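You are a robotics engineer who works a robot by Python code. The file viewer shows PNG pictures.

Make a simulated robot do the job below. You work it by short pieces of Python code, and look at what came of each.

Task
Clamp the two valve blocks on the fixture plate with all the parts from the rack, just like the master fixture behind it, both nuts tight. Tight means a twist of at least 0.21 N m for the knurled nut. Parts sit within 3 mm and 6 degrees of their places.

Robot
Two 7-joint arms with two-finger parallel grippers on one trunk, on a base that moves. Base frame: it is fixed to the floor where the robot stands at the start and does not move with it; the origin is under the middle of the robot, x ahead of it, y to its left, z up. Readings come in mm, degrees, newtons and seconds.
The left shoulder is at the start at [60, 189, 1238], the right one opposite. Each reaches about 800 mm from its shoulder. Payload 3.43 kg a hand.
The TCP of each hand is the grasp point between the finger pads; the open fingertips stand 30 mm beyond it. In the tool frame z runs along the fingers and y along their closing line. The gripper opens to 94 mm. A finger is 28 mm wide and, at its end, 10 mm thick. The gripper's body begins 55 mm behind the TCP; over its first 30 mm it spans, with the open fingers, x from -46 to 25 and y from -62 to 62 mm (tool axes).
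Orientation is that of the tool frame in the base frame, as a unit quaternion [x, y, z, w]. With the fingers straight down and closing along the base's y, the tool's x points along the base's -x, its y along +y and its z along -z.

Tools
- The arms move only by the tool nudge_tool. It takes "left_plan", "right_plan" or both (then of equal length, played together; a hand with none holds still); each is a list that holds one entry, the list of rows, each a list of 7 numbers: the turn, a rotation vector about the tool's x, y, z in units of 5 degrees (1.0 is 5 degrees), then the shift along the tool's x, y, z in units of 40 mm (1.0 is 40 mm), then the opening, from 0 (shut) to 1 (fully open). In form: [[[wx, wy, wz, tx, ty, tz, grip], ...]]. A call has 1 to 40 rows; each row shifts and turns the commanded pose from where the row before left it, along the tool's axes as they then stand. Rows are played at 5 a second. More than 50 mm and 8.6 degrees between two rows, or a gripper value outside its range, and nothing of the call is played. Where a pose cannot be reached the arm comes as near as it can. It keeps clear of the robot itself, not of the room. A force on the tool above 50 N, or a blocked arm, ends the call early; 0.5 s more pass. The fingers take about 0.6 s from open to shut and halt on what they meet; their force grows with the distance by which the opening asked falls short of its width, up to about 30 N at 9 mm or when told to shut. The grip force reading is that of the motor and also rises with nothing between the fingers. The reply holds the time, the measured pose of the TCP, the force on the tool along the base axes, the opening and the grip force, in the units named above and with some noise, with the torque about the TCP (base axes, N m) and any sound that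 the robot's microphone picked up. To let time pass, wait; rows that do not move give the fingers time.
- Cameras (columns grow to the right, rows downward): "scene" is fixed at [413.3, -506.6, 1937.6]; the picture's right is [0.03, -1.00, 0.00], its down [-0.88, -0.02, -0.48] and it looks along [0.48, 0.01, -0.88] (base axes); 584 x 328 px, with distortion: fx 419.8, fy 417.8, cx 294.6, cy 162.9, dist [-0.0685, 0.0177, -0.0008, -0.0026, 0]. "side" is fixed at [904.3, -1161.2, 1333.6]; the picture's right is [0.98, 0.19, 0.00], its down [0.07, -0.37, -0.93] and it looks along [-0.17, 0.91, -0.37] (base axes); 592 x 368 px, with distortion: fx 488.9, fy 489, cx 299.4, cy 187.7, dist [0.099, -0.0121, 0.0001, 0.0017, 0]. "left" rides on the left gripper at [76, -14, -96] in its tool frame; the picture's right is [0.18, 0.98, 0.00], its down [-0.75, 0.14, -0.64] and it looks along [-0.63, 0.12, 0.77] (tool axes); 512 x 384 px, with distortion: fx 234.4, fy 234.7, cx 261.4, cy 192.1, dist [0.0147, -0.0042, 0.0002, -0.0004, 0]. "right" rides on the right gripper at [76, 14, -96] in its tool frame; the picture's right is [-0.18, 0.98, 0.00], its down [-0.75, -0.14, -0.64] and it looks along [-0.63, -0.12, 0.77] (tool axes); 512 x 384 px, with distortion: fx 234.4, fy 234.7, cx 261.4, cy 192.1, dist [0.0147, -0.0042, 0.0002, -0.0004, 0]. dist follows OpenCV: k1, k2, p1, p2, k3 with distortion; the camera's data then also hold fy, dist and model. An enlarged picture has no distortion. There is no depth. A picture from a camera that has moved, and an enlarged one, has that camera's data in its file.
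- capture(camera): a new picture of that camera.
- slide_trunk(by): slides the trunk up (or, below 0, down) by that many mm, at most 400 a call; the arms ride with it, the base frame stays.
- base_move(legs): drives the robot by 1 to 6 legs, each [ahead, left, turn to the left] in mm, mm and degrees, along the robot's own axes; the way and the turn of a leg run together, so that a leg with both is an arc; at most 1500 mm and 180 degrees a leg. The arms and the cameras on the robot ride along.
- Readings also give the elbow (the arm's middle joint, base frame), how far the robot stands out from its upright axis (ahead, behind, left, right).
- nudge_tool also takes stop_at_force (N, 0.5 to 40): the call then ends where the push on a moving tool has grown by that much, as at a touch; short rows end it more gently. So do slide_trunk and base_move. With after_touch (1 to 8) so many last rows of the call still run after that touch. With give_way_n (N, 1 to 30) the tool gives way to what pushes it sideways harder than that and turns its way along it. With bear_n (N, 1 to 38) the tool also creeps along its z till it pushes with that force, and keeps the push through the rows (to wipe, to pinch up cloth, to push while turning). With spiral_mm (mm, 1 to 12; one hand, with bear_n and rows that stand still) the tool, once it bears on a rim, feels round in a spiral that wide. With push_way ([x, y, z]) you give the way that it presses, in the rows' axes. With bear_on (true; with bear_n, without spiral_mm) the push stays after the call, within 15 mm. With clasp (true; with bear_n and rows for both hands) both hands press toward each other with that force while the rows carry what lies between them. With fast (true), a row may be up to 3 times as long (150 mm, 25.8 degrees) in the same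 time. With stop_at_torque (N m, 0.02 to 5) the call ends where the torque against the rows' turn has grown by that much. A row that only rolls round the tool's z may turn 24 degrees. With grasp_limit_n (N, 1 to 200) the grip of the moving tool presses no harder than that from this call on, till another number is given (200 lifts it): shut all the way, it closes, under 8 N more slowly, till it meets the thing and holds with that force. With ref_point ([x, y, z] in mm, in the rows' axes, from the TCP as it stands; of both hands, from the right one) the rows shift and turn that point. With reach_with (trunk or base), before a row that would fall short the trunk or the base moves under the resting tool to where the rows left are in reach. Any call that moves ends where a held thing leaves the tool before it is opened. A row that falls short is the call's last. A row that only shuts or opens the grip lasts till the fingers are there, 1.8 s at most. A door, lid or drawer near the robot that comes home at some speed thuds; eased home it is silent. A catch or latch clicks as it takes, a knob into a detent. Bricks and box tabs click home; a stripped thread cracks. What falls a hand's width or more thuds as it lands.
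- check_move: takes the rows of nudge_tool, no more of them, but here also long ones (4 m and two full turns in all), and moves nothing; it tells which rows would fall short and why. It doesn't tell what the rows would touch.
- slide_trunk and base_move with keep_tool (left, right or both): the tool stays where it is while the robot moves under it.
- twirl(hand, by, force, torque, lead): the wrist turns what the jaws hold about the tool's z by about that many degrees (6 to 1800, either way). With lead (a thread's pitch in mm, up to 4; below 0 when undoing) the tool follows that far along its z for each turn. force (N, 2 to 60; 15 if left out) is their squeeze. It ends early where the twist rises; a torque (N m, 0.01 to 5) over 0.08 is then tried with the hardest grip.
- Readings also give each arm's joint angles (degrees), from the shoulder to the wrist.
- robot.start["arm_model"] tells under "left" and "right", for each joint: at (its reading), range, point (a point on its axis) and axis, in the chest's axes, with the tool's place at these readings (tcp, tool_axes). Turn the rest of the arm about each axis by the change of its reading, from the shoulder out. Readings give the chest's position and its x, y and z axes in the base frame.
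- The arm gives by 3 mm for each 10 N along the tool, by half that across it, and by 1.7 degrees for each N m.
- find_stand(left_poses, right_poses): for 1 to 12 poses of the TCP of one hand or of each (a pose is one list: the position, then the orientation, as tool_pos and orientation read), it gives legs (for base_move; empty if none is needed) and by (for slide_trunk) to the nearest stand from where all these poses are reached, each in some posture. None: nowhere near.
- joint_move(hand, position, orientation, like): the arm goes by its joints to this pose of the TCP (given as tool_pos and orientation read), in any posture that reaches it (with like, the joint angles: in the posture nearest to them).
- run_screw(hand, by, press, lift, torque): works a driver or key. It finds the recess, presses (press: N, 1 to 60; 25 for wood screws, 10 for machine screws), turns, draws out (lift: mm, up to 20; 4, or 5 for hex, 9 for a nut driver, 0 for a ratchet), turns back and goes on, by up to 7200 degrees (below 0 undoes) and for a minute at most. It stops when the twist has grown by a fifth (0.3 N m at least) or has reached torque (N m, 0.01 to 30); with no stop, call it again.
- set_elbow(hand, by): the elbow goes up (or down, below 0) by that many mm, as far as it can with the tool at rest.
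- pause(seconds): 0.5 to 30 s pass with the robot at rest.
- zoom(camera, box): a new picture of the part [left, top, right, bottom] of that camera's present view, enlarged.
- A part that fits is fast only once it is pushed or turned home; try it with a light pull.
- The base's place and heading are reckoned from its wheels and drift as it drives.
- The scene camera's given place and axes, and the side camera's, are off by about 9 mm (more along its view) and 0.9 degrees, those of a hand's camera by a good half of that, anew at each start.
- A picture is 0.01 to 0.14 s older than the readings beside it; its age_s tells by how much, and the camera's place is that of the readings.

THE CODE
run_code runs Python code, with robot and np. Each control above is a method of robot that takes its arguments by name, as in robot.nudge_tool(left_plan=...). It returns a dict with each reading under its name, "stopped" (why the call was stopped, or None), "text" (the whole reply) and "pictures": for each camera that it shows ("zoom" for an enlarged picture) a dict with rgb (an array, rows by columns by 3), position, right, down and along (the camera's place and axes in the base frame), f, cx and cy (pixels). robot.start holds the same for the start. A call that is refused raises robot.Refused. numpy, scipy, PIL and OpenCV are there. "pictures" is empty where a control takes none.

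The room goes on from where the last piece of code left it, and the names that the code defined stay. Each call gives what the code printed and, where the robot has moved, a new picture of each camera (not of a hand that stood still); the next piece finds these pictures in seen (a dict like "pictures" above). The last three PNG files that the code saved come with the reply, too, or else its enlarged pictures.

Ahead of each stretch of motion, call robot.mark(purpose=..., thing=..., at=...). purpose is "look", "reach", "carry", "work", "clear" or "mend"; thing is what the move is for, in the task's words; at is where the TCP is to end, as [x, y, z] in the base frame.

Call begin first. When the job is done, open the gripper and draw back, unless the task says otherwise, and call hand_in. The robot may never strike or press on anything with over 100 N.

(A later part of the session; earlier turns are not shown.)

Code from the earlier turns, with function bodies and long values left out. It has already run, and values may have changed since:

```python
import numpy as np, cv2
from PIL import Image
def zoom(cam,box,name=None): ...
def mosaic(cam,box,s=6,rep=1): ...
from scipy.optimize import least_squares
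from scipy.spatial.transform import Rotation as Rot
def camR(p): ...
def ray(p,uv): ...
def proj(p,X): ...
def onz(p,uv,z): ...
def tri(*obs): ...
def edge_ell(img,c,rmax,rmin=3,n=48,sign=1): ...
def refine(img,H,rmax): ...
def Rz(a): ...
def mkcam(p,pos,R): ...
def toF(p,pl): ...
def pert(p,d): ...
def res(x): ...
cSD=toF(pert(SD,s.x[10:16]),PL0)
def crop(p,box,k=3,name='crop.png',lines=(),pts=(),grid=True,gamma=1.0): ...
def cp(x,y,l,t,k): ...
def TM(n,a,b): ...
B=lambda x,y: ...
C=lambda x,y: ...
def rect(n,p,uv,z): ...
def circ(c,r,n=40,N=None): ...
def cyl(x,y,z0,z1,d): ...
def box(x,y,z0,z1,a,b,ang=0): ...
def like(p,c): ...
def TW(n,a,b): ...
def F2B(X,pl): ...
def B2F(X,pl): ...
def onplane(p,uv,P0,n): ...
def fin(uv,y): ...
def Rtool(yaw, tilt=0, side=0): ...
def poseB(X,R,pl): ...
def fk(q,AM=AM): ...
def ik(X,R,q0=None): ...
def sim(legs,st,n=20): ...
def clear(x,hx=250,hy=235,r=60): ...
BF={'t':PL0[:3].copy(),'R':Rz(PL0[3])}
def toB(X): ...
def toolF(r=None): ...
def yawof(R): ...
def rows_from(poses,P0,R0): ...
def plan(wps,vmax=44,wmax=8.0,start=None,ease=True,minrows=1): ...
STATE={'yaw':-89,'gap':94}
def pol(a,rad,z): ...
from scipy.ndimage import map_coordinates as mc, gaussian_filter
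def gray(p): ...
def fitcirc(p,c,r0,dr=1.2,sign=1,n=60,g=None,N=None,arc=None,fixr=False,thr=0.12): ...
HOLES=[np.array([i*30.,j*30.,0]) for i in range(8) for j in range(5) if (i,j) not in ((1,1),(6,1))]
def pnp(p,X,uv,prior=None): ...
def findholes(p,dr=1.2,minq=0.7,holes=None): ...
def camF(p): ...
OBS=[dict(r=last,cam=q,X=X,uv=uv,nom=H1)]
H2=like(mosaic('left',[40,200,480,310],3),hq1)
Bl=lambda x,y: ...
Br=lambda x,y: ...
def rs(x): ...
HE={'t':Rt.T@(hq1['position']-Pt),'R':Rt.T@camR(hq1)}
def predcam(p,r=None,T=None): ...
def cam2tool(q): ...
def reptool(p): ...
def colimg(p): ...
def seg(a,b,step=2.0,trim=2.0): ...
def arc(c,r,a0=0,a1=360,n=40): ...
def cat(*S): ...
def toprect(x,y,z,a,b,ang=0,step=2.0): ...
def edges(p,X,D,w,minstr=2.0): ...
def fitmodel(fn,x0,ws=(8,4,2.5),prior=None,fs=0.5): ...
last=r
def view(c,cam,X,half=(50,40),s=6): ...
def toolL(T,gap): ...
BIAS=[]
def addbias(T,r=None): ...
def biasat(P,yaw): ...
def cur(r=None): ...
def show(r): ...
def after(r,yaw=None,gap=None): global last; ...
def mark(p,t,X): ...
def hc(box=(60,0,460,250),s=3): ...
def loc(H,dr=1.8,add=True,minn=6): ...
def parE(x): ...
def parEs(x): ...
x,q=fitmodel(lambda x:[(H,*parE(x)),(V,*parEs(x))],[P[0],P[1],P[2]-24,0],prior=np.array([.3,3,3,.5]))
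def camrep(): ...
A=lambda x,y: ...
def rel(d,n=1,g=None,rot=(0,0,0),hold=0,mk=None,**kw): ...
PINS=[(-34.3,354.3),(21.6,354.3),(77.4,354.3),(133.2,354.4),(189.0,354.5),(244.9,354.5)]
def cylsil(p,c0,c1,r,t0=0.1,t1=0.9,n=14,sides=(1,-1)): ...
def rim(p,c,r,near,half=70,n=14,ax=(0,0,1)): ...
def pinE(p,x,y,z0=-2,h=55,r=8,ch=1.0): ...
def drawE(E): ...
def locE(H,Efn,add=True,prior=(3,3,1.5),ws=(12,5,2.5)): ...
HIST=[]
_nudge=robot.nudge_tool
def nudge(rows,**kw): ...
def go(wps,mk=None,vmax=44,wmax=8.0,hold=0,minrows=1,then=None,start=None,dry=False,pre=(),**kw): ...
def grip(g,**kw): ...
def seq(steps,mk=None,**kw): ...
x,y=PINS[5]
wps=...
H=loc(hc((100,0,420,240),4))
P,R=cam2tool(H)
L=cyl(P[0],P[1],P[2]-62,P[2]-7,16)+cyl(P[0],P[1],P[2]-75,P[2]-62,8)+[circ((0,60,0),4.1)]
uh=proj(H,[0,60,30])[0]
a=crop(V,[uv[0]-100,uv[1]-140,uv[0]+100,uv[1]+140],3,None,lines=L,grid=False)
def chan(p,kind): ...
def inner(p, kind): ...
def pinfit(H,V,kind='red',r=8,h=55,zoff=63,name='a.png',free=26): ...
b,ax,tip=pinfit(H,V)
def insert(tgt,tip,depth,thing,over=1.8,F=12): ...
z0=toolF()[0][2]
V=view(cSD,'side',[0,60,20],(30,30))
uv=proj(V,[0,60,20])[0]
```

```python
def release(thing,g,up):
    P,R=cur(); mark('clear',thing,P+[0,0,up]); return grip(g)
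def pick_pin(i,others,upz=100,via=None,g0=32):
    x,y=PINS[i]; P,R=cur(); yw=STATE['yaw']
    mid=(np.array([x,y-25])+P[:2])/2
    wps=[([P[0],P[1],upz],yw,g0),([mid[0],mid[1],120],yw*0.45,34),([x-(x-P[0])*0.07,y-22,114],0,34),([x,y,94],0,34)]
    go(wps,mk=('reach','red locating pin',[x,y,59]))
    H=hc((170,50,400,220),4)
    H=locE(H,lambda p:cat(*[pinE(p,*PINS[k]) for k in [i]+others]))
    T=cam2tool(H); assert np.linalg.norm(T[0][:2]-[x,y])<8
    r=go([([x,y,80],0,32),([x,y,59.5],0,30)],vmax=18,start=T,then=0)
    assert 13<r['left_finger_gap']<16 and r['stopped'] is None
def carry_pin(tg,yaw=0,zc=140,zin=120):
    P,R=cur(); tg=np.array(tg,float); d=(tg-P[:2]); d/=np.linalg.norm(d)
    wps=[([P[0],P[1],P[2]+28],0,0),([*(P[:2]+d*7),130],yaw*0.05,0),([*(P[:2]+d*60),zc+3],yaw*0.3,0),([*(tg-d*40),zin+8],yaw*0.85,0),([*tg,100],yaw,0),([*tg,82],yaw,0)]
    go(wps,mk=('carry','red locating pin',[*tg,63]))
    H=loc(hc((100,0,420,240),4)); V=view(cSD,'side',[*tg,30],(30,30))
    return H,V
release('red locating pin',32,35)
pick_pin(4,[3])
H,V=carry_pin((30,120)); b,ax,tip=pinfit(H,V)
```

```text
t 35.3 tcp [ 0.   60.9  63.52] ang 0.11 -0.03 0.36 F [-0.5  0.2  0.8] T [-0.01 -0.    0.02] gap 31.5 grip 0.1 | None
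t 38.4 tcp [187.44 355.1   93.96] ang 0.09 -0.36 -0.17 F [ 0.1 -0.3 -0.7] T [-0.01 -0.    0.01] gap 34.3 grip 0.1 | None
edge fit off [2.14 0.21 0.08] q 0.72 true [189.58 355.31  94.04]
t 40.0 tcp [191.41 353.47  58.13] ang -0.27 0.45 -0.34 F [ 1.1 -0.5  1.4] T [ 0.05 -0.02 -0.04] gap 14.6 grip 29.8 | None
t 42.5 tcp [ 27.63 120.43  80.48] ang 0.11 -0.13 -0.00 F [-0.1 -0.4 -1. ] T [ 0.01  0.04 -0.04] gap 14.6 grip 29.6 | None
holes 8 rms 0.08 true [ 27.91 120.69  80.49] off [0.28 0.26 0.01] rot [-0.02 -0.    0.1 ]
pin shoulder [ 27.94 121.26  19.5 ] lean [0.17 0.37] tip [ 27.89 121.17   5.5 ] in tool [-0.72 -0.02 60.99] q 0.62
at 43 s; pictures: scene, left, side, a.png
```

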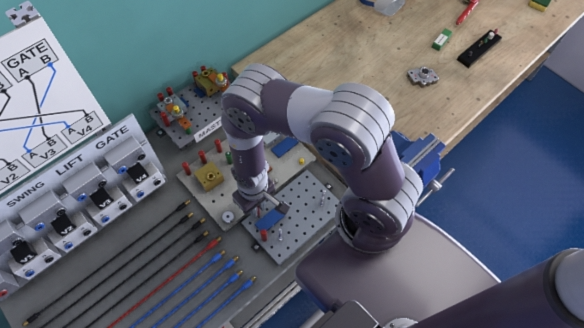

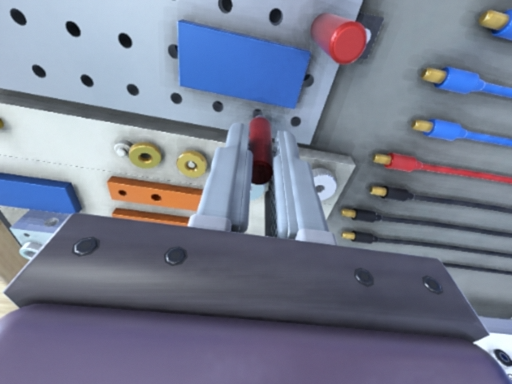

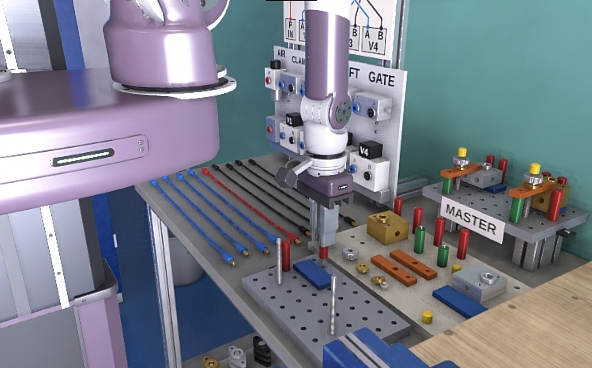

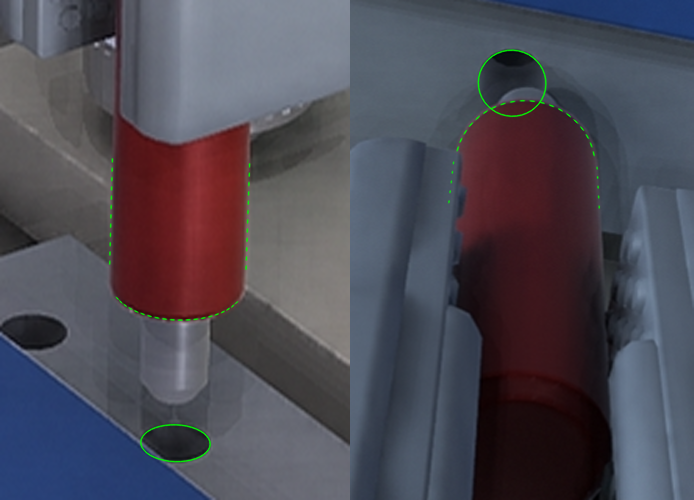

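```python
def seat(tg,b,tip,thing):
    z0=toolF()[0][2]; r=insert(tg,tip,b[2],thing); s=z0-toolF()[0][2]; print('sank %.1f of %.1f'%(s,b[2]))
    return s>b[2]-1.6
assert seat((30,120),b,tip,'red locating pin')
release('red locating pin',32,35)
pick_pin(3,[2])
H,V=carry_pin((60,120),yaw=80,zc=140,zin=130); b,ax,tip=pinfit(H,V)
```

```text
t 44.5 tcp [ 31.2  119.61  60.58] ang 0.27 -0.03 0.04 F [-1.3 -0.4  3.4] T [0.03 0.12 0.03] gap 14.6 grip 30.0 | None
sank 19.9 of 19.5
t 45.2 tcp [ 31.68 119.1   59.58] ang 0.27 0.03 0.19 F [0.1 0.1 0.5] T [-0.01 -0.01  0.01] gap 31.7 grip 0.1 | None
t 47.4 tcp [134.51 355.3   95.98] ang -0.27 -0.02 0.21 F [-1.  -0.4 -0.5] T [ 0.02  0.01 -0.03] gap 33.4 grip 0.1 | None
edge fit off [-1.49 -1.01 -0.14] q 0.73 true [133.02 354.29  95.84]
t 49.4 tcp [132.1  353.69  57.97] ang 0.20 -0.08 0.06 F [ 0.7 -0.6  0. ] T [-0.01 -0.01 -0.01] gap 14.8 grip 29.4 | None
t 52.5 tcp [ 60.61 119.21  81.01] ang 79.88 -0.05 -0.16 F [-0.2  1.  -0.9] T [ 0.04 -0.04  0.  ] gap 14.8 grip 29.8 | None
holes 14 rms 0.09 true [ 59.32 119.77  83.82] off [-1.29  0.56  2.81] rot [ 0.34 -0.14 -0.  ]
pin shoulder [ 58.63 120.04  23.55] lean [ 0.03 -0.1 ] tip [ 58.62 120.07   9.55] in tool [-0.86  0.08 60.27] q 0.78
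at 52 s; pictures: scene, left, side, a.png
```

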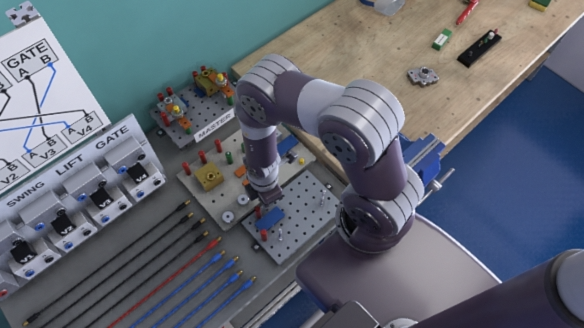

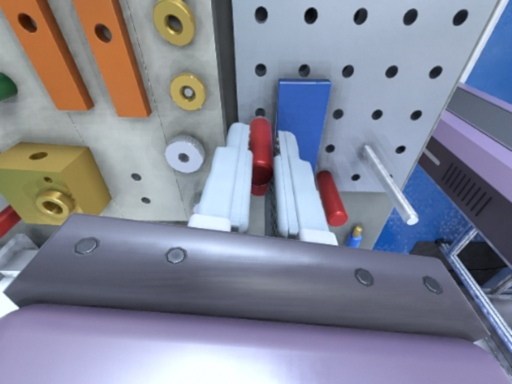

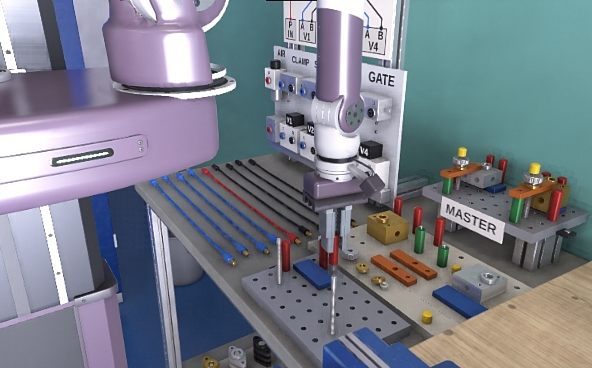

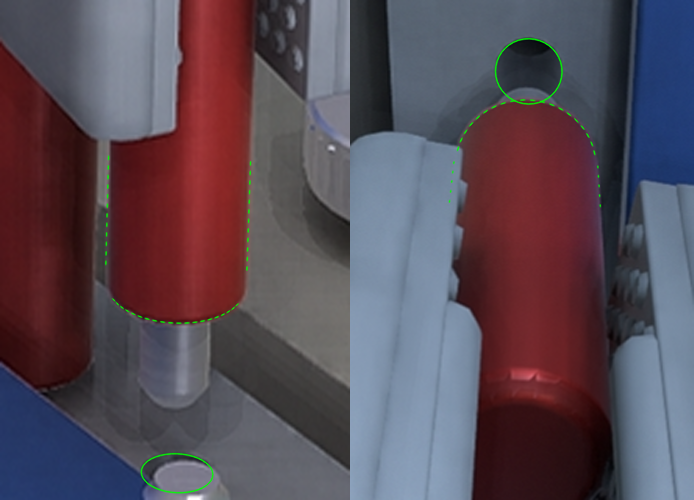

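```python
z0=cur()[0][2]; r=insert((60,120),tip,b[2],'red locating pin'); H=loc(hc((100,0,420,240),4)); s=z0-cam2tool(H)[0][2]; print('sank',s,b[2])
assert abs(cam2tool(H)[0][2]-60.3)<1.2
release('red locating pin',32,35)
P,R=cur()
SIL=np.array([216.5,296.6,-1.0])
wps=[([P[0],P[1],98],80,36),([130,200,118],84,62),([210,285,104],88,76),([SIL[0]+5,SIL[1],78],89,76)]
go(wps,mk=('reach','silver valve block',[SIL[0]+5,SIL[1],33]))
H=hc((100,0,420,240),3)
def blockE(x,a,b,sides=(0,1,2,3)):
    S=toprect(x[0],x[1],x[2],a,b,x[3]); return cat(*[S[i] for i in sides])
x,q=fitmodel(lambda x:[(H,*blockE(x,56,60))],[SIL[0],SIL[1],24,SIL[2]],ws=(12,5,2.5),prior=np.array([3,3,2,2])); print(x,q)
crop(H,[0,0,2000,2000],1,'a.png',lines=drawE(blockE(x,56,60)),grid=False)
```

```text
t 54.6 tcp [ 58.94 120.67  62.39] ang 79.78 -0.06 0.25 F [-1.7 -2.1  7.5] T [-0.05  0.11  0.01] gap 14.8 grip 30.5 | None
few holes 5
sank 21.422571858531313 23.547033112133178
Traceback (most recent call last):
  File "code44", line 3, in <module>
    assert abs(cam2tool(H)[0][2]-60.3)<1.2
           ^^^^^^^^^^^^^^^^^^^^^^^^^^^^^^^
AssertionError
at 55 s; pictures: scene, left, side, 309_zoom.png, 310_zoom.png, 311_zoom.png
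```

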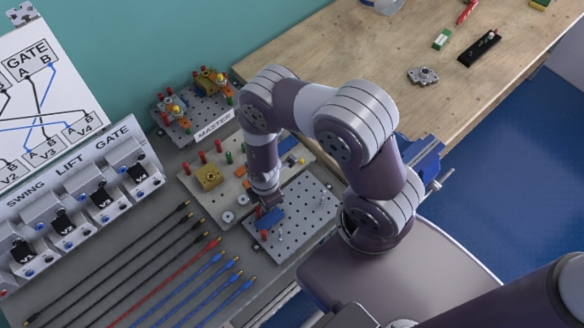

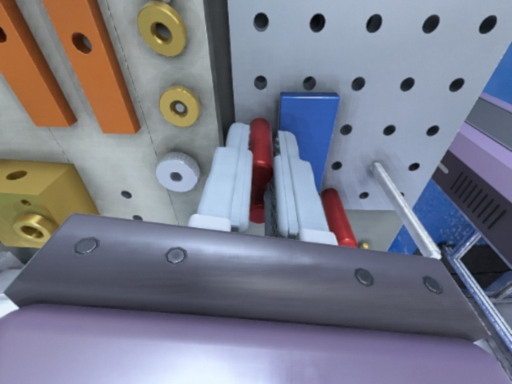

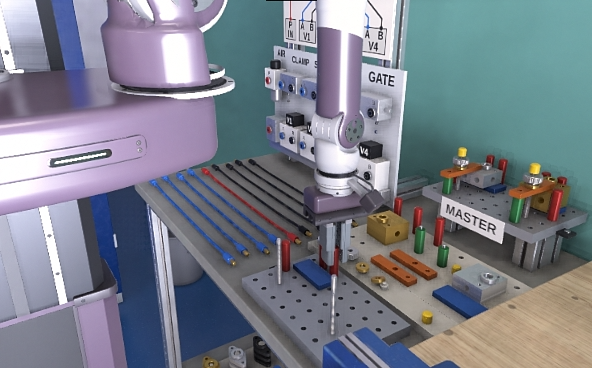

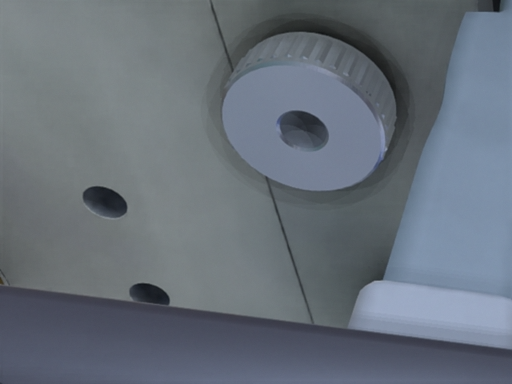

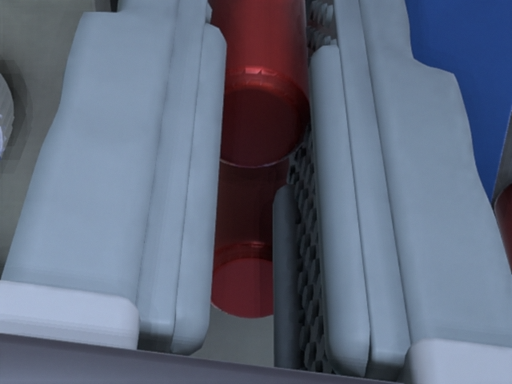

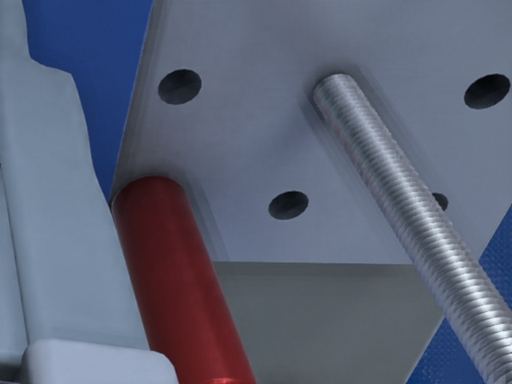

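```python
def coarse(H):
    g=gray(H); Hh,W=g.shape; a=np.linspace(0,2*np.pi,12,endpoint=False); D=np.c_[np.cos(a),np.sin(a),0*a]
    hs=np.array([h for h in HOLES if (h-H['position'])@H['along']>30]); best=None
    Pi=(hs[:,None,:]+D*3.2).reshape(-1,3); Po=(hs[:,None,:]+D*5.0).reshape(-1,3)
    for dz in np.arange(-4,4.1,1):
        for dx in np.arange(-4,4.1,1):
            for dy in np.arange(-4,4.1,1):
                d=np.array([dx,dy,dz]); ui=proj(H,Pi-d); uo=proj(H,Po-d)
                v=(mc(g,[uo[:,1],uo[:,0]],order=0,cval=np.nan)-mc(g,[ui[:,1],ui[:,0]],order=0,cval=np.nan)).reshape(len(hs),-1)
                sc=np.nansum(np.clip(np.sort(v,1)[:,1:4].mean(1),0,25))
                if best is None or sc>best[0]: best=(sc,d)
    return pert(H,np.r_[best[1],0,0,0])
def loc(H,add=True,minn=5):
    gray(H); q=coarse(H); q0=q
    for it in range(2):
        X,uv,rad=findholes(q,1.3 if it==0 else 1.0)
        if len(X)<minn: print('few holes',len(X)); raise RuntimeError('few holes')
        q,e,s=pnp(q0,X,uv,prior=(3.,0.25))
    T=cam2tool(q); P,R=cur(); 
    print('holes',len(X),'rms %.2f'%e,'true',T[0],'off',T[0]-P,'rot',np.degrees(Rot.from_matrix(T[1]@R.T).as_rotvec()))
    if add: addbias(T); OBS.append(dict(r=last,X=X,uv=uv,cam={k:v for k,v in q.items() if k not in('rgb','g','c')}))
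    return q
H=loc(H)
V=view(cSD,'side',[60,120,20],(30,30)); uv=proj(V,[50,120,20])[0]
crop(V,[uv[0]-120,uv[1]-110,uv[0]+120,uv[1]+110],2,'a.png',lines=[circ((60,120,0),8),circ((30,120,0),8)],grid=False)
```

```text
holes 11 rms 0.08 true [ 60.91 119.9   60.09] off [ 1.98 -0.77 -2.3 ] rot [ 0.07 -0.08  0.01]
at 55 s; pictures: a.png
```

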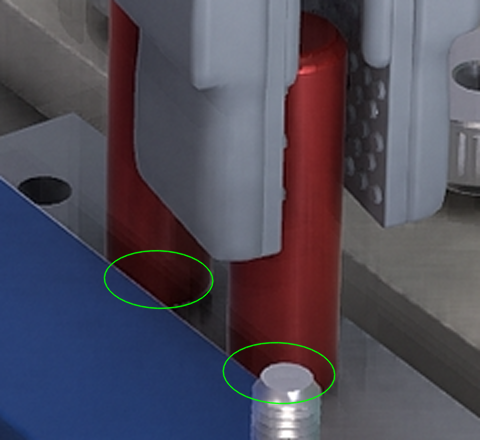

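```python
def integ(T,rows):
    P,R=T[0].copy(),T[1].copy()
    for w in rows:
        P=P+R@np.array(w[3:6])*40; R=R@Rot.from_rotvec(np.radians(np.array(w[:3])*5)).as_matrix()
    return P,R
# truth for replies that were measured by a camera
def truth(r):
    P,R=toolF(r)
    for b in BIAS[::-1]:
        if np.allclose(b[0],P): return P+b[2],Rot.from_rotvec(b[3]).as_matrix()@R
def chain(x):
    T0=truth(HIST[0][0]); T=(T0[0]+x[:3],Rot.from_rotvec(np.radians(x[3:])).as_matrix()@T0[1]); out=[]
    for r0,rows,kw,r in HIST:
        T=integ(T,rows); out.append((T,r))
    return out
def rs(x):
    o=[]
    for T,r in chain(x):
        t=truth(r)
        if t is not None and abs(r['left_force'][2])<3: o+=list(t[0]-T[0])+list(np.degrees(Rot.from_matrix(t[1]@T[1].T).as_rotvec())*2)
    return np.array(o)
s=least_squares(rs,np.zeros(6)); print(s.x)
for T,r in chain(s.x):
    t=truth(r); print('cmd',T[0],'reply-cmd',toolF(r)[0]-T[0],np.degrees(Rot.from_matrix(toolF(r)[1]@T[1].T).as_rotvec()),'' if t is None else ('true-cmd',t[0]-T[0],np.degrees(Rot.from_matrix(t[1]@T[1].T).as_rotvec())))
```

```text
[-0.23  1.48  1.26  0.11 -0.19 -0.41]
cmd [244.82 356.05  61.27] reply-cmd [ 0.   -1.23 -1.7 ] [ 0.08  0.36 -0.03] 
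cmd [ 1.   60.59 81.76] reply-cmd [-0.46 -0.53 -1.79] [-0.15  0.23  0.06] ('true-cmd', array([-0.46, -0.5 , -0.96]), array([-0.34,  0.05,  0.09]))
cmd [ 0.08 61.28 62.7 ] reply-cmd [-0.4  -0.53 -0.23] [0.21 0.21 0.06] 
cmd [ 0.08 61.28 62.7 ] reply-cmd [-0.11 -0.39  0.07] [0.06 0.15 0.06] 
cmd [189.58 354.49  93.81] reply-cmd [-1.12  0.07  1.15] [-0.31  0.17  0.17] ('true-cmd', array([-0.  ,  0.82,  0.23]), array([-0.49,  0.15,  0.19]))
cmd [189.09 353.98  59.27] reply-cmd [ 1.51 -1.22 -0.2 ] [ 0.15  0.51 -0.1 ] 
cmd [ 27.79 120.28  81.59] reply-cmd [-0.33  0.39 -1.42] [ 0.11  0.55 -0.  ] ('true-cmd', array([ 0.12,  0.41, -1.1 ]), array([-0.18,  0.49,  0.13]))
cmd [ 30.07 119.18  60.3 ] reply-cmd [ 0.79  0.55 -0.04] [0.21 0.51 0.1 ] 
cmd [ 30.07 119.18  60.3 ] reply-cmd [ 1.29  0.06 -1.04] [0.28 0.36 0.1 ] 
cmd [132.21 354.12  95.31] reply-cmd [1.45 0.49 1.56] [ 0.16  0.11 -0.1 ] ('true-cmd', array([0.81, 0.17, 0.53]), array([-0.03,  0.09, -0.07]))
cmd [132.44 354.25  58.97] reply-cmd [ 0.02 -0.43 -0.  ] [0.08 0.05 0.11] 
cmd [ 59.8  120.68  82.52] reply-cmd [ 0.56 -1.34 -1.75] [ 0.    0.06 -0.05] ('true-cmd', array([-0.48, -0.9 ,  1.3 ]), array([ 0.07, -0.13,  0.01]))
cmd [ 61.12 120.58  57.17] reply-cmd [-1.34 -0.26  2.6 ] [ 0.11  0.1  -0.15] ('true-cmd', array([-0.2 , -0.68,  2.92]), array([ 0.19, -0.16, -0.09]))
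at 55 s; pictures: none, as the robot has not moved
```

```python
CMD=list(chain(s.x)[-1][0])
def cur(r=None): return CMD[0].copy(),CMD[1].copy()
def nudge(rows,**kw):
    r0=last; r=_nudge(left_plan=[rows],**kw); HIST.append((r0,rows,kw,r))
    if any(k in kw for k in('bear_n','give_way_n','spiral_mm')):
        CMD[0]=toolF(r)[0]; CMD[1]=integ(CMD,rows)[1] if not r['stopped'] else toolF(r)[1]
    elif r['stopped']:
        Pm=toolF(r)[0]; T=tuple(CMD); best=(1e9,T)
        for w in rows:
            for k in range(20):
                Tn=integ(T,[[v*(k+1)/20 for v in w]]); d=np.linalg.norm(Tn[0]-Pm)+50*np.linalg.norm(Rot.from_matrix(Tn[1]@toolF(r)[1].T).as_rotvec())
                if d<best[0]: best=(d,Tn)
            T=Tn
        CMD[:]=best[1]
    else: CMD[:]=integ(CMD,rows)
    return r
def addbias(T,r=None,k=0.35):
    f=np.linalg.norm(last['left_force'])
    if f<2.5:
        CMD[0]=CMD[0]+k*(T[0]-CMD[0]); CMD[1]=Rot.from_rotvec(k*Rot.from_matrix(T[1]@CMD[1].T).as_rotvec()).as_matrix()@CMD[1]
def show(r):
    P,R=cur(); f=BF['R'].T@np.array(r['left_force']); tq=BF['R'].T@np.array(r['left_wrist_torque'])
    print('t',r['clock'],'cmd',P.round(1),'yaw %.1f'%yawof(R),'read-cmd',(toolF(r)[0]-P).round(1),'F',f.round(1),'T',tq,'gap',r['left_finger_gap'],'grip',r['left_grasp_force'],'' if r['stopped'] is None else '| '+r['stopped'][:110])
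    known=('clock','left_','right_','trunk travel','robot x','stands out','chest ','left joints allow','stopped in row')
    ex=[l for l in r['text'].split('\n') if not l.startswith(known)]
    if ex: print('   ',ex)
release('red locating pin',32,35)
P,R=cur()
SIL=np.array([216.5,296.6,-1.0])
wps=[([P[0],P[1],98],80,36),([130,200,118],84,62),([210,285,104],88,76),([SIL[0]+5,SIL[1],78],89,76)]
go(wps,mk=('reach','silver valve block',[SIL[0]+5,SIL[1],33]))
H=hc((100,0,420,240),3)
def blockE(x,a,b,sides=(0,1,2,3)):
    S=toprect(x[0],x[1],x[2],a,b,x[3]); return cat(*[S[i] for i in sides])
x,q=fitmodel(lambda x:[(H,*blockE(x,56,60))],[SIL[0],SIL[1],24,SIL[2]],ws=(12,5,2.5),prior=np.array([3,3,2,2])); print(x,q)
crop(H,[0,0,2000,2000],1,'a.png',lines=drawE(blockE(x,56,60)),grid=False)
```

```text
t 56.0 cmd [ 61.1 120.6  57.2] yaw 79.9 read-cmd [-1.5  0.   0.9] F [ 0.1  0.  -0.1] T [-0.01 -0.    0.02] gap 31.9 grip 0.0 
t 58.6 cmd [221.5 296.6  78. ] yaw 89.0 read-cmd [ 1.   3.5 -3.4] F [0.3 1.1 0.4] T [0.04 0.01 0.02] gap 76.4 grip 0.1 
[216.42 294.17  26.97  -0.93] 0.88
at 59 s; pictures: scene, left, side, a.png
```

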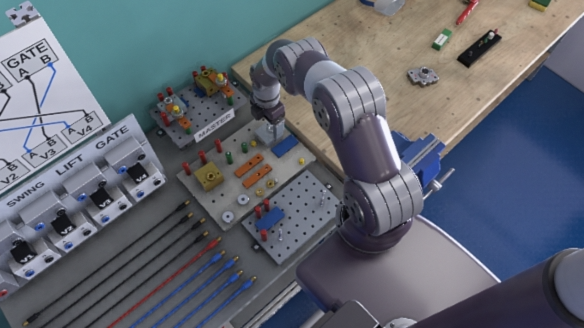

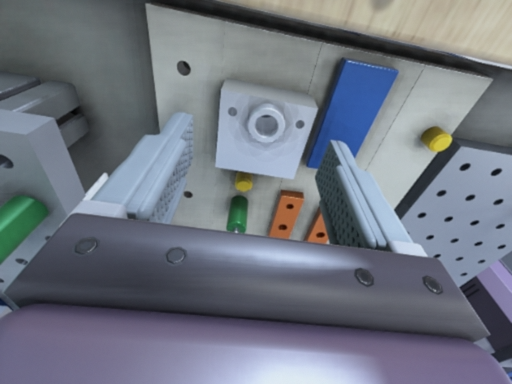

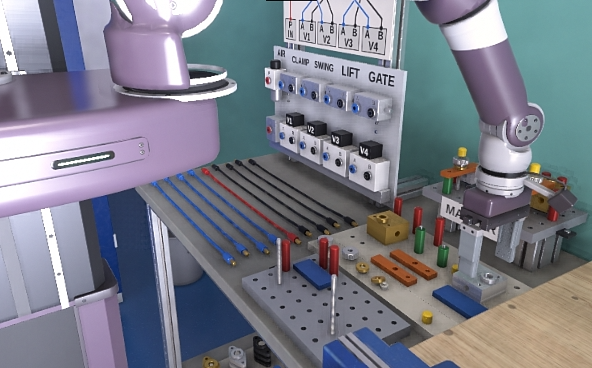

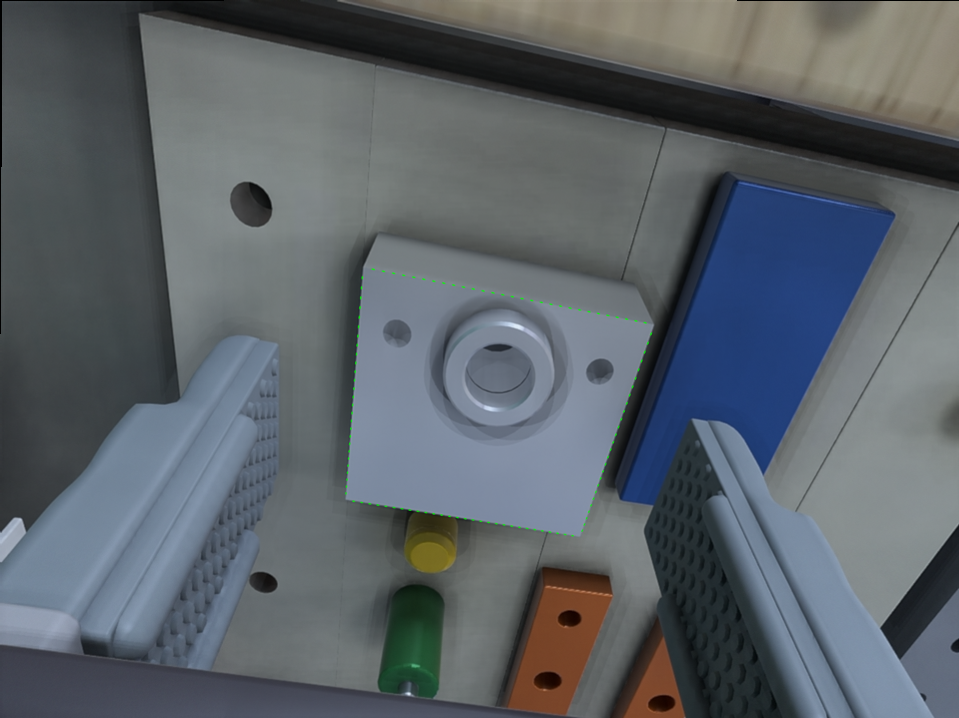

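```python
off=np.array([SIL[0],SIL[1],24])-x[:3]; CMD[0]=CMD[0]+off*0.8; P,R=cur(); Ts=(P+off*0.2,R)
r=go([([SIL[0]+5,SIL[1],60],90+x[3],74),([SIL[0]+5,SIL[1],41],90+x[3],72)],vmax=18,start=Ts,then=0)
assert 57<r['left_finger_gap']<61 and r['stopped'] is None
P,R=cur()
wps=[([P[0],P[1],70],90,0),([195,255,118],105,0),([70,110,125],165,0),([41.5,86,100],180,0),([41.5,86,62],180,0)]
go(wps,dry=True)
```

```text
t 60.5 cmd [221.5 296.1  41.6] yaw 89.1 read-cmd [-0.8 -1.8 -0. ] F [ 0.7 -0.8  0.6] T [-0.12  0.08  0.03] gap 59.6 grip 29.9 
[[221.5 296.1  67.9  89.9  -0.    0.    0. ]
 [210.9 279.  102.9  96.6   0.    0.    0. ]
 [195.8 256.1 117.8 104.6   0.    0.    0. ]
 [180.3 235.2 119.9 112.6   0.    0.    0. ]
 [164.1 214.2 121.5 120.5   0.    0.    0. ]
 [147.2 193.5 122.8 128.5   0.    0.    0. ]
 [130.  173.2 123.7 136.4   0.    0.    0. ]
 [112.8 153.9 124.4 144.4   0.    0.    0. ]
 [ 95.8 135.7 124.8 152.4   0.    0.    0. ]
 [ 79.3 119.  125.  160.3   0.    0.    0. ]
 [ 63.6 104.2 123.8 168.3   0.    0.    0. ]
 [ 48.5  91.6 114.5 176.3   0.    0.    0. ]
 [ 41.5  86.   79.5 180.    0.    0.    0. ]
 [ 41.5  86.   62.  180.    0.    0.    0. ]]
every row is in reach
at 61 s; pictures: scene, left, side
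```

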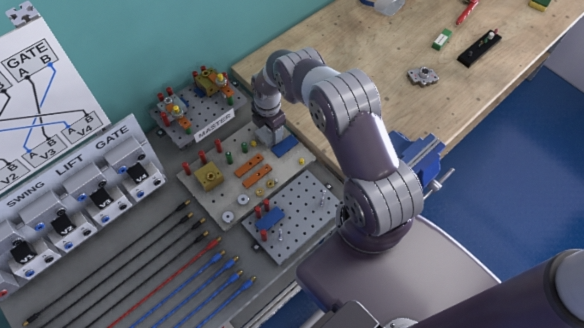

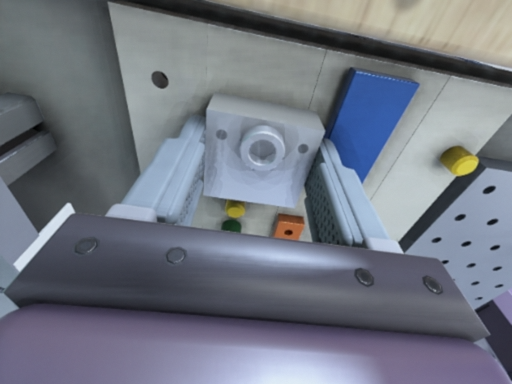

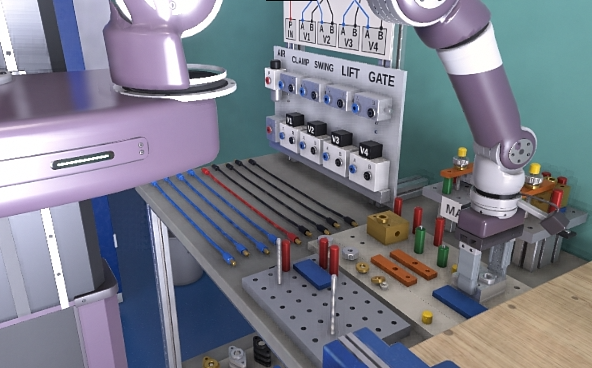

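```python
wps=[([P[0],P[1],70],90,0),([195,255,112],105,0),([65,108,122],168,0),([41,86.5,107],180,0)]
r=go(wps,mk=('carry','silver valve block',[38,89,53]))
H=loc(hc((60,0,460,250),3)); P,R=cam2tool(H)
V=view(cSD,'side',[40,84,70],(40,32))
def boxvis(p,x,a,b,h,hide=()):
    """visible edges of a level box, top centre x[:3], yaw x[3]"""
    Rr=Rz(x[3]); c=np.array(x[:3]); v=Rr.T@(p['position']-c); out=[]
    top=toprect(x[0],x[1],x[2],a,b,x[3]); bot=toprect(x[0],x[1],x[2]-h,a,b,x[3])
    vis=[v[1]<-b/2,v[0]>a/2,v[1]>b/2,v[0]<-a/2]
    for i in range(4):
        if i in hide: continue
        out.append(top[i])
        if vis[i]: out.append(bot[i])
    return cat(*out)
def fn(x): return [(H,*boxvis(H,x,60,56,26,(1,3))),(V,*cat(toprect(x[0],x[1],x[2]-26,60,56,x[3])[0],toprect(x[0],x[1],x[2]-26,60,56,x[3])[1],toprect(*x[:3],60,56,x[3])[0]))]
x,q=fitmodel(fn,[P[0],P[1]-5,P[2]-17,yawof(R)%360-180],ws=(10,5,2.5),prior=np.array([.4,3,3,.5])); print(x,q,x[:3]-P)
uv=proj(V,[40,84,70])[0]; uh=proj(H,x[:3])[0]; Lb=box(x[0],x[1],x[2]-26,x[2],60,56,x[3])
a=crop(V,[uv[0]-200,uv[1]-170,uv[0]+200,uv[1]+170],1.5,None,lines=Lb,grid=False); c=crop(H,[uh[0]-260,uh[1]-270,uh[0]+260,uh[1]+240],1,None,lines=Lb,grid=False)
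Image.fromarray(np.hstack([a[:510],c[:510]])).save('a.png')
```

```text
t 63.7 cmd [ 41.   86.5 107. ] yaw 180.0 read-cmd [ 2.1 -3.4  3.1] F [-0.7 -1.  -1.6] T [-0.    0.04 -0.01] gap 59.6 grip 30.3 
holes 15 rms 0.06 true [ 41.92  82.44 109.04] off [ 0.92 -4.06  2.04] rot [0.34 0.13 0.03]
[41.66 77.79 90.56  0.26] 0.91 [ -0.26  -4.65 -18.49]
at 64 s; pictures: scene, left, side, a.png
```

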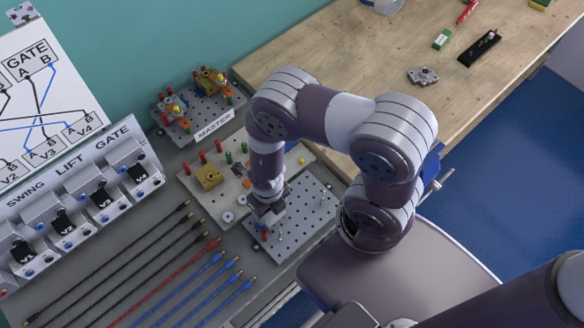

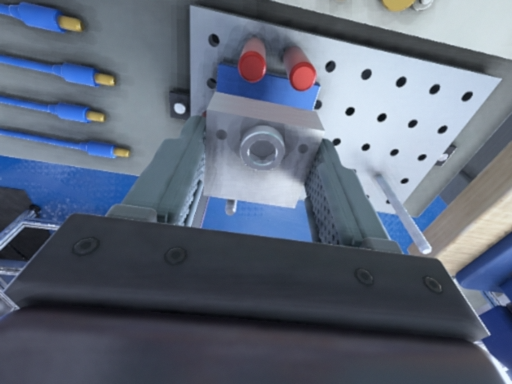

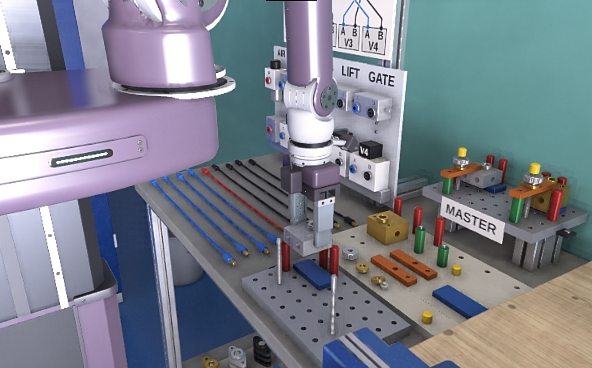

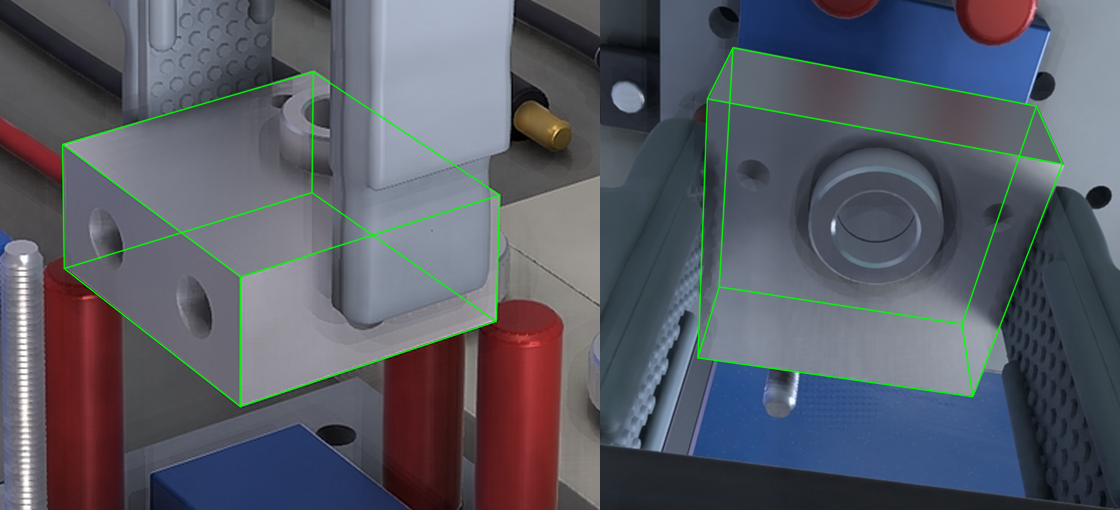

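```python
inh=x[:3]-P
r=seq([([40-x[0],82-x[1],-6],1,0),([0,0,-32],2,0),([0,0,-14],2,0)],mk=('carry','silver valve block',[38,89,54]))
H=loc(hc((60,0,460,250),3)); P,R=cam2tool(H); V=view(cSD,'side',[40,84,25],(40,32))
x,q=fitmodel(fn,[*(P+inh),yawof(R)%360-180],ws=(6,2.5),prior=np.array([.4,3,3,.5])); print(x,q,x[:3]-P)
uv=proj(V,[40,84,25])[0]; uh=proj(H,x[:3])[0]; Lb=box(x[0],x[1],x[2]-26,x[2],60,56,x[3])
a=crop(V,[uv[0]-200,uv[1]-170,uv[0]+200,uv[1]+170],1.5,None,lines=Lb,grid=False); c=crop(H,[uh[0]-260,uh[1]-270,uh[0]+260,uh[1]+240],1,None,lines=Lb,grid=False)
Image.fromarray(np.hstack([a[:510],c[:510]])).save('a.png')
```

```text
t 65.0 cmd [39.7 89.3 55.7] yaw -180.0 read-cmd [ 1.1 -1.3  0.7] F [-0.4 -1.  -2.3] T [-0.    0.03 -0.03] gap 59.6 grip 29.6 
holes 12 rms 0.05 true [40.46 87.55 56.51] off [ 0.8  -1.74  0.79] rot [ 0.31  0.18 -0.01]
[40.23 83.1  38.12  0.27] 0.69 [ -0.24  -4.45 -18.39]
at 65 s; pictures: scene, left, side, a.png
```

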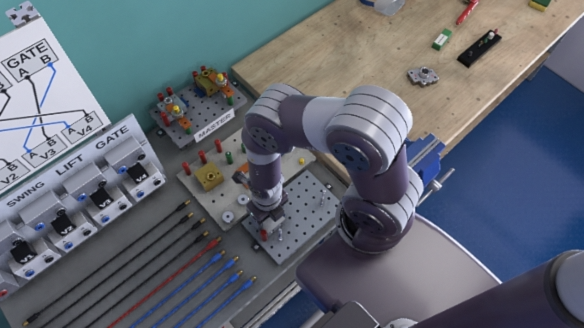

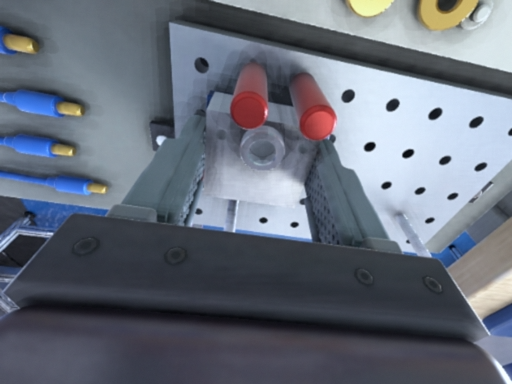

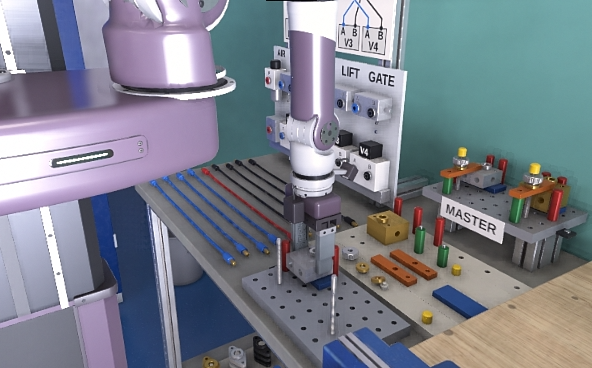

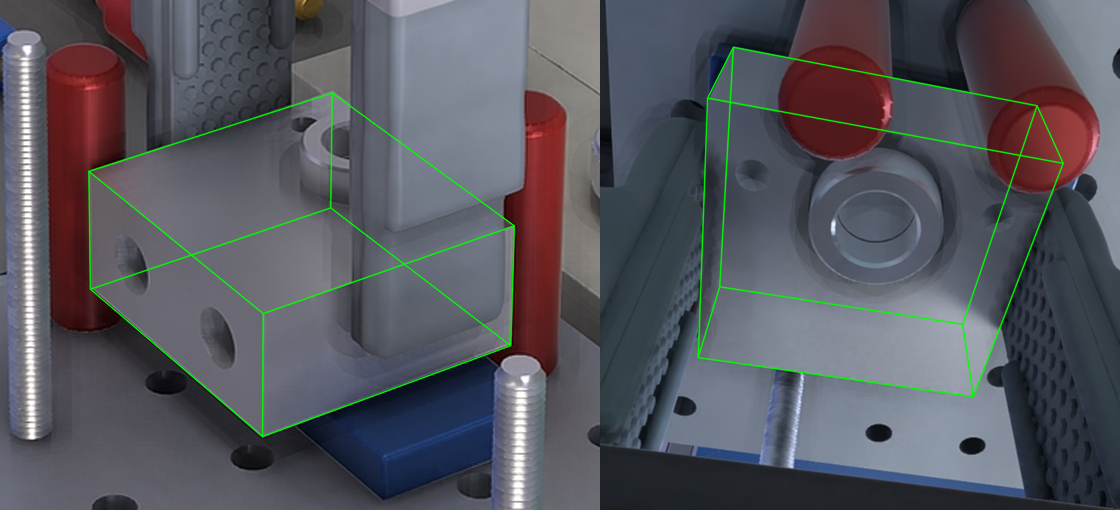

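```python
r=seq([([37.9-x[0],84.1-x[1],-1],1,0),([0,0,-2.4],1,0),([0,0,0],2,0)],mk=('carry','silver valve block',[38,88.6,54.4]))
H=loc(hc((60,0,460,250),3)); P,R=cam2tool(H); V=view(cSD,'side',[40,84,25],(40,32))
x,q=fitmodel(fn,[*(P+inh),yawof(R)%360-180],ws=(4,2.5),prior=np.array([.4,1,1,.5])); print(x,q,x[:3]-P)
uv=proj(V,[40,84,25])[0]
crop(V,[uv[0]-200,uv[1]-170,uv[0]+200,uv[1]+170],1.5,'a.png',lines=box(38,84,10,36,60,56,0),grid=False)
```

```text
t 65.9 cmd [37.3 90.3 52.3] yaw -180.0 read-cmd [ 0.3 -0.6  2.7] F [-1.2  1.3  2.7] T [-0.05 -0.08 -0.01] gap 59.6 grip 29.6 
holes 13 rms 0.05 true [37.72 88.34 54.39] off [ 0.39 -1.94  2.07] rot [0.27 0.15 0.04]
[37.46 83.84 35.97  0.26] 0.72 [ -0.26  -4.5  -18.42]
at 66 s; pictures: scene, side, a.png
```

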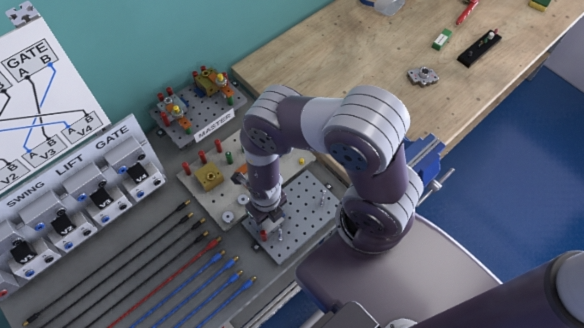

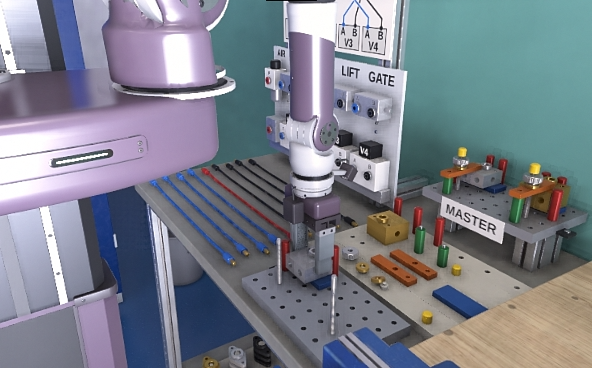

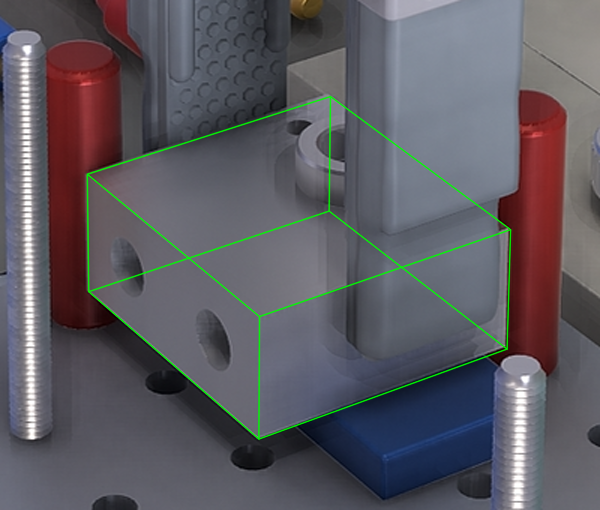

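```python
release('silver valve block',72,45)
P,R=cur()
PARR=np.array([230.0,237.4,0.2])
wps=[([P[0],P[1],96],180,72),([90,140,112],158,66),([215,225,88],100,54),([PARR[0],PARR[1],62],90,52)]
go(wps,mk=('reach','blue parallel',[PARR[0],PARR[1],30.5]))
H=hc((130,0,400,220),3)
def parvis(p,x,hide=()): return boxvis(p,x,79.7,35.7,9.8,hide)
xp,q=fitmodel(lambda x:[(H,*parvis(H,x))],[PARR[0],PARR[1],8,PARR[2]],ws=(16,6,2.5),prior=np.array([3,3,2,1])); print(xp,q)
crop(H,[0,0,2000,2000],0.8,'a.png',lines=drawE(parvis(H,xp)),grid=False)
```

```text
t 67.0 cmd [37.3 90.3 52.3] yaw -180.0 read-cmd [ 0.5 -0.7  1.2] F [-0.   0.1  0.8] T [ 0.01 -0.06  0.01] gap 71.5 grip 0.0 
t 70.7 cmd [230.  237.4  62. ] yaw 90.0 read-cmd [ 0.1 -0.8 -2. ] F [ 0.1  0.8 -0.1] T [ 0.   -0.01  0.01] gap 52.5 grip 0.0 
[229.56 238.07   8.57  -0.03] 0.75
at 71 s; pictures: scene, left, side, a.png
```

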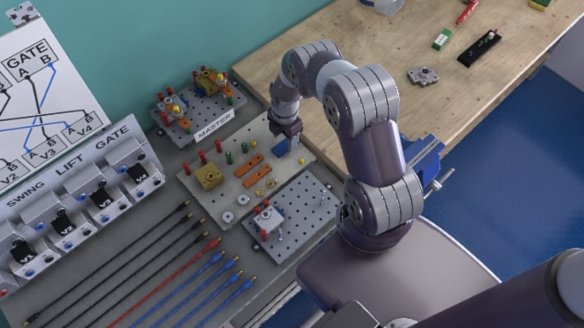

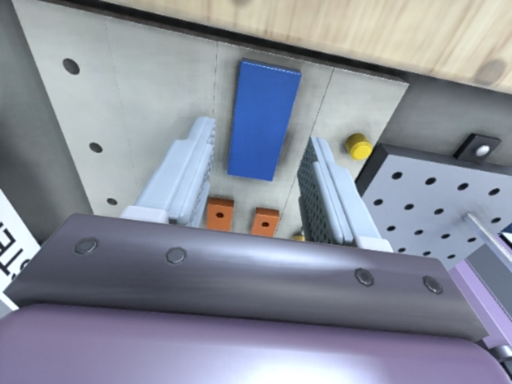

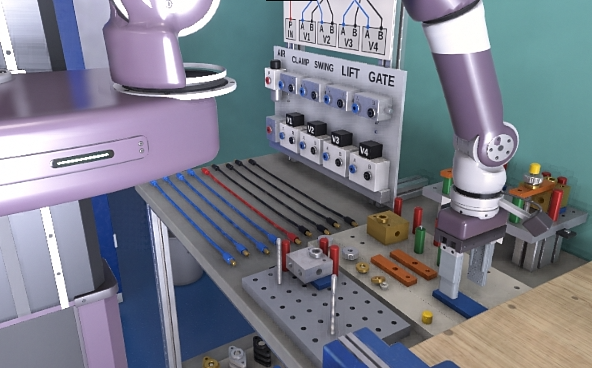

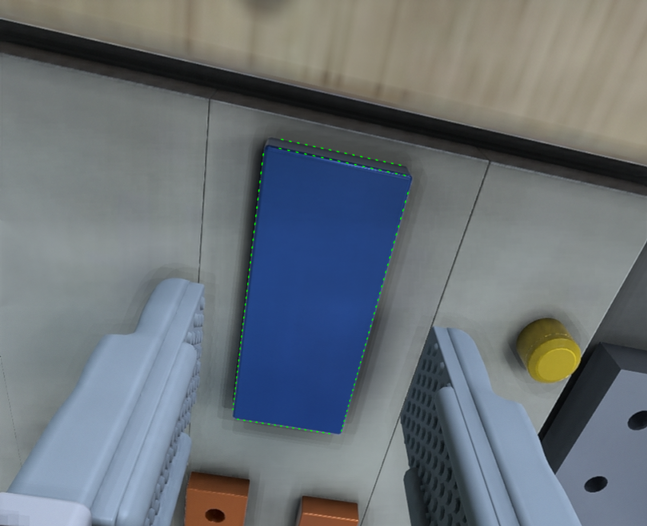

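```python
yw=90+xp[3]
r=go([([xp[0],xp[1],48],yw,50),([xp[0],xp[1],xp[2]+21.8],yw,48)],vmax=16,then=0)
assert 33<r['left_finger_gap']<37 and r['stopped'] is None
P,R=cur()
wps=[([P[0],P[1],P[2]+24],yw,0),([P[0]-3,P[1]-8,78],yw,0),([170,105,76],90,0),([165,90,64],90,0),([165,90,52],90,0)]
r=go(wps,mk=('carry','blue parallel',[165,90,32]))
H=loc(hc((60,0,460,250),3)); P,R=cam2tool(H); V=view(cSD,'side',[165,80,55],(50,60))
def fnp(x):
    B=toprect(x[0],x[1],x[2]-9.8,79.9,35.9,x[3]); Tt=toprect(*x[:3],79.7,35.7,x[3])
    return [(H,*cat(Tt[1],Tt[3],B[1],*[(s[0][m],s[1][m]) for s in (Tt[0],Tt[2]) for m in [s[0][:,0]>x[0]+20]])),(V,*cat(B[1],B[0],Tt[1]))]
xp,q=fitmodel(fnp,[P[0],P[1],P[2]-22,yawof(R)-90],ws=(10,5,2.5),prior=np.array([2,.4,2,.5])); print(xp,q,xp[:3]-P)
uv=proj(V,[165,80,55])[0]; uh=proj(H,xp[:3])[0]; Lb=box(xp[0],xp[1],xp[2]-10,xp[2],80,36,xp[3])
a=crop(V,[uv[0]-260,uv[1]-340,uv[0]+260,uv[1]+300],1,None,lines=Lb,grid=False); c=crop(H,[uh[0]-200,uh[1]-360,uh[0]+200,uh[1]+280],1,None,lines=Lb,grid=False)
n=min(len(a),len(c));Image.fromarray(np.hstack([a[:n],c[:n]])).save('a.png')
print('bar end',[HE['t']+(lambda d:d*(24.45-HE['t'][0])/d[0])(HE['R']@camR(H2).T@ray(H2,u)) for u in [(98,66),(1197,203)]])
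```

```text
t 72.6 cmd [229.6 238.1  30.4] yaw 90.0 read-cmd [-0.5 -0.8  1.3] F [-1.2 -2.   0.1] T [-0.07  0.04  0.04] gap 35.0 grip 30.0 
t 74.5 cmd [165.  90.  52.] yaw 90.0 read-cmd [-0.7 -1.9 -0.9] F [-0.   0.1 -0.8] T [ 0.02 -0.01 -0.01] gap 35.0 grip 30.0 
holes 12 rms 0.07 true [164.41  88.52  51.85] off [-0.59 -1.48 -0.15] rot [-0.1  -0.11  0.04]
[164.45  88.59  29.24   0.06] 0.49 [  0.04   0.08 -22.61]
bar end [array([ 24.45, -46.87, -55.86]), array([ 24.45,  47.06, -55.67])]
at 74 s; pictures: scene, left, side, a.png
```

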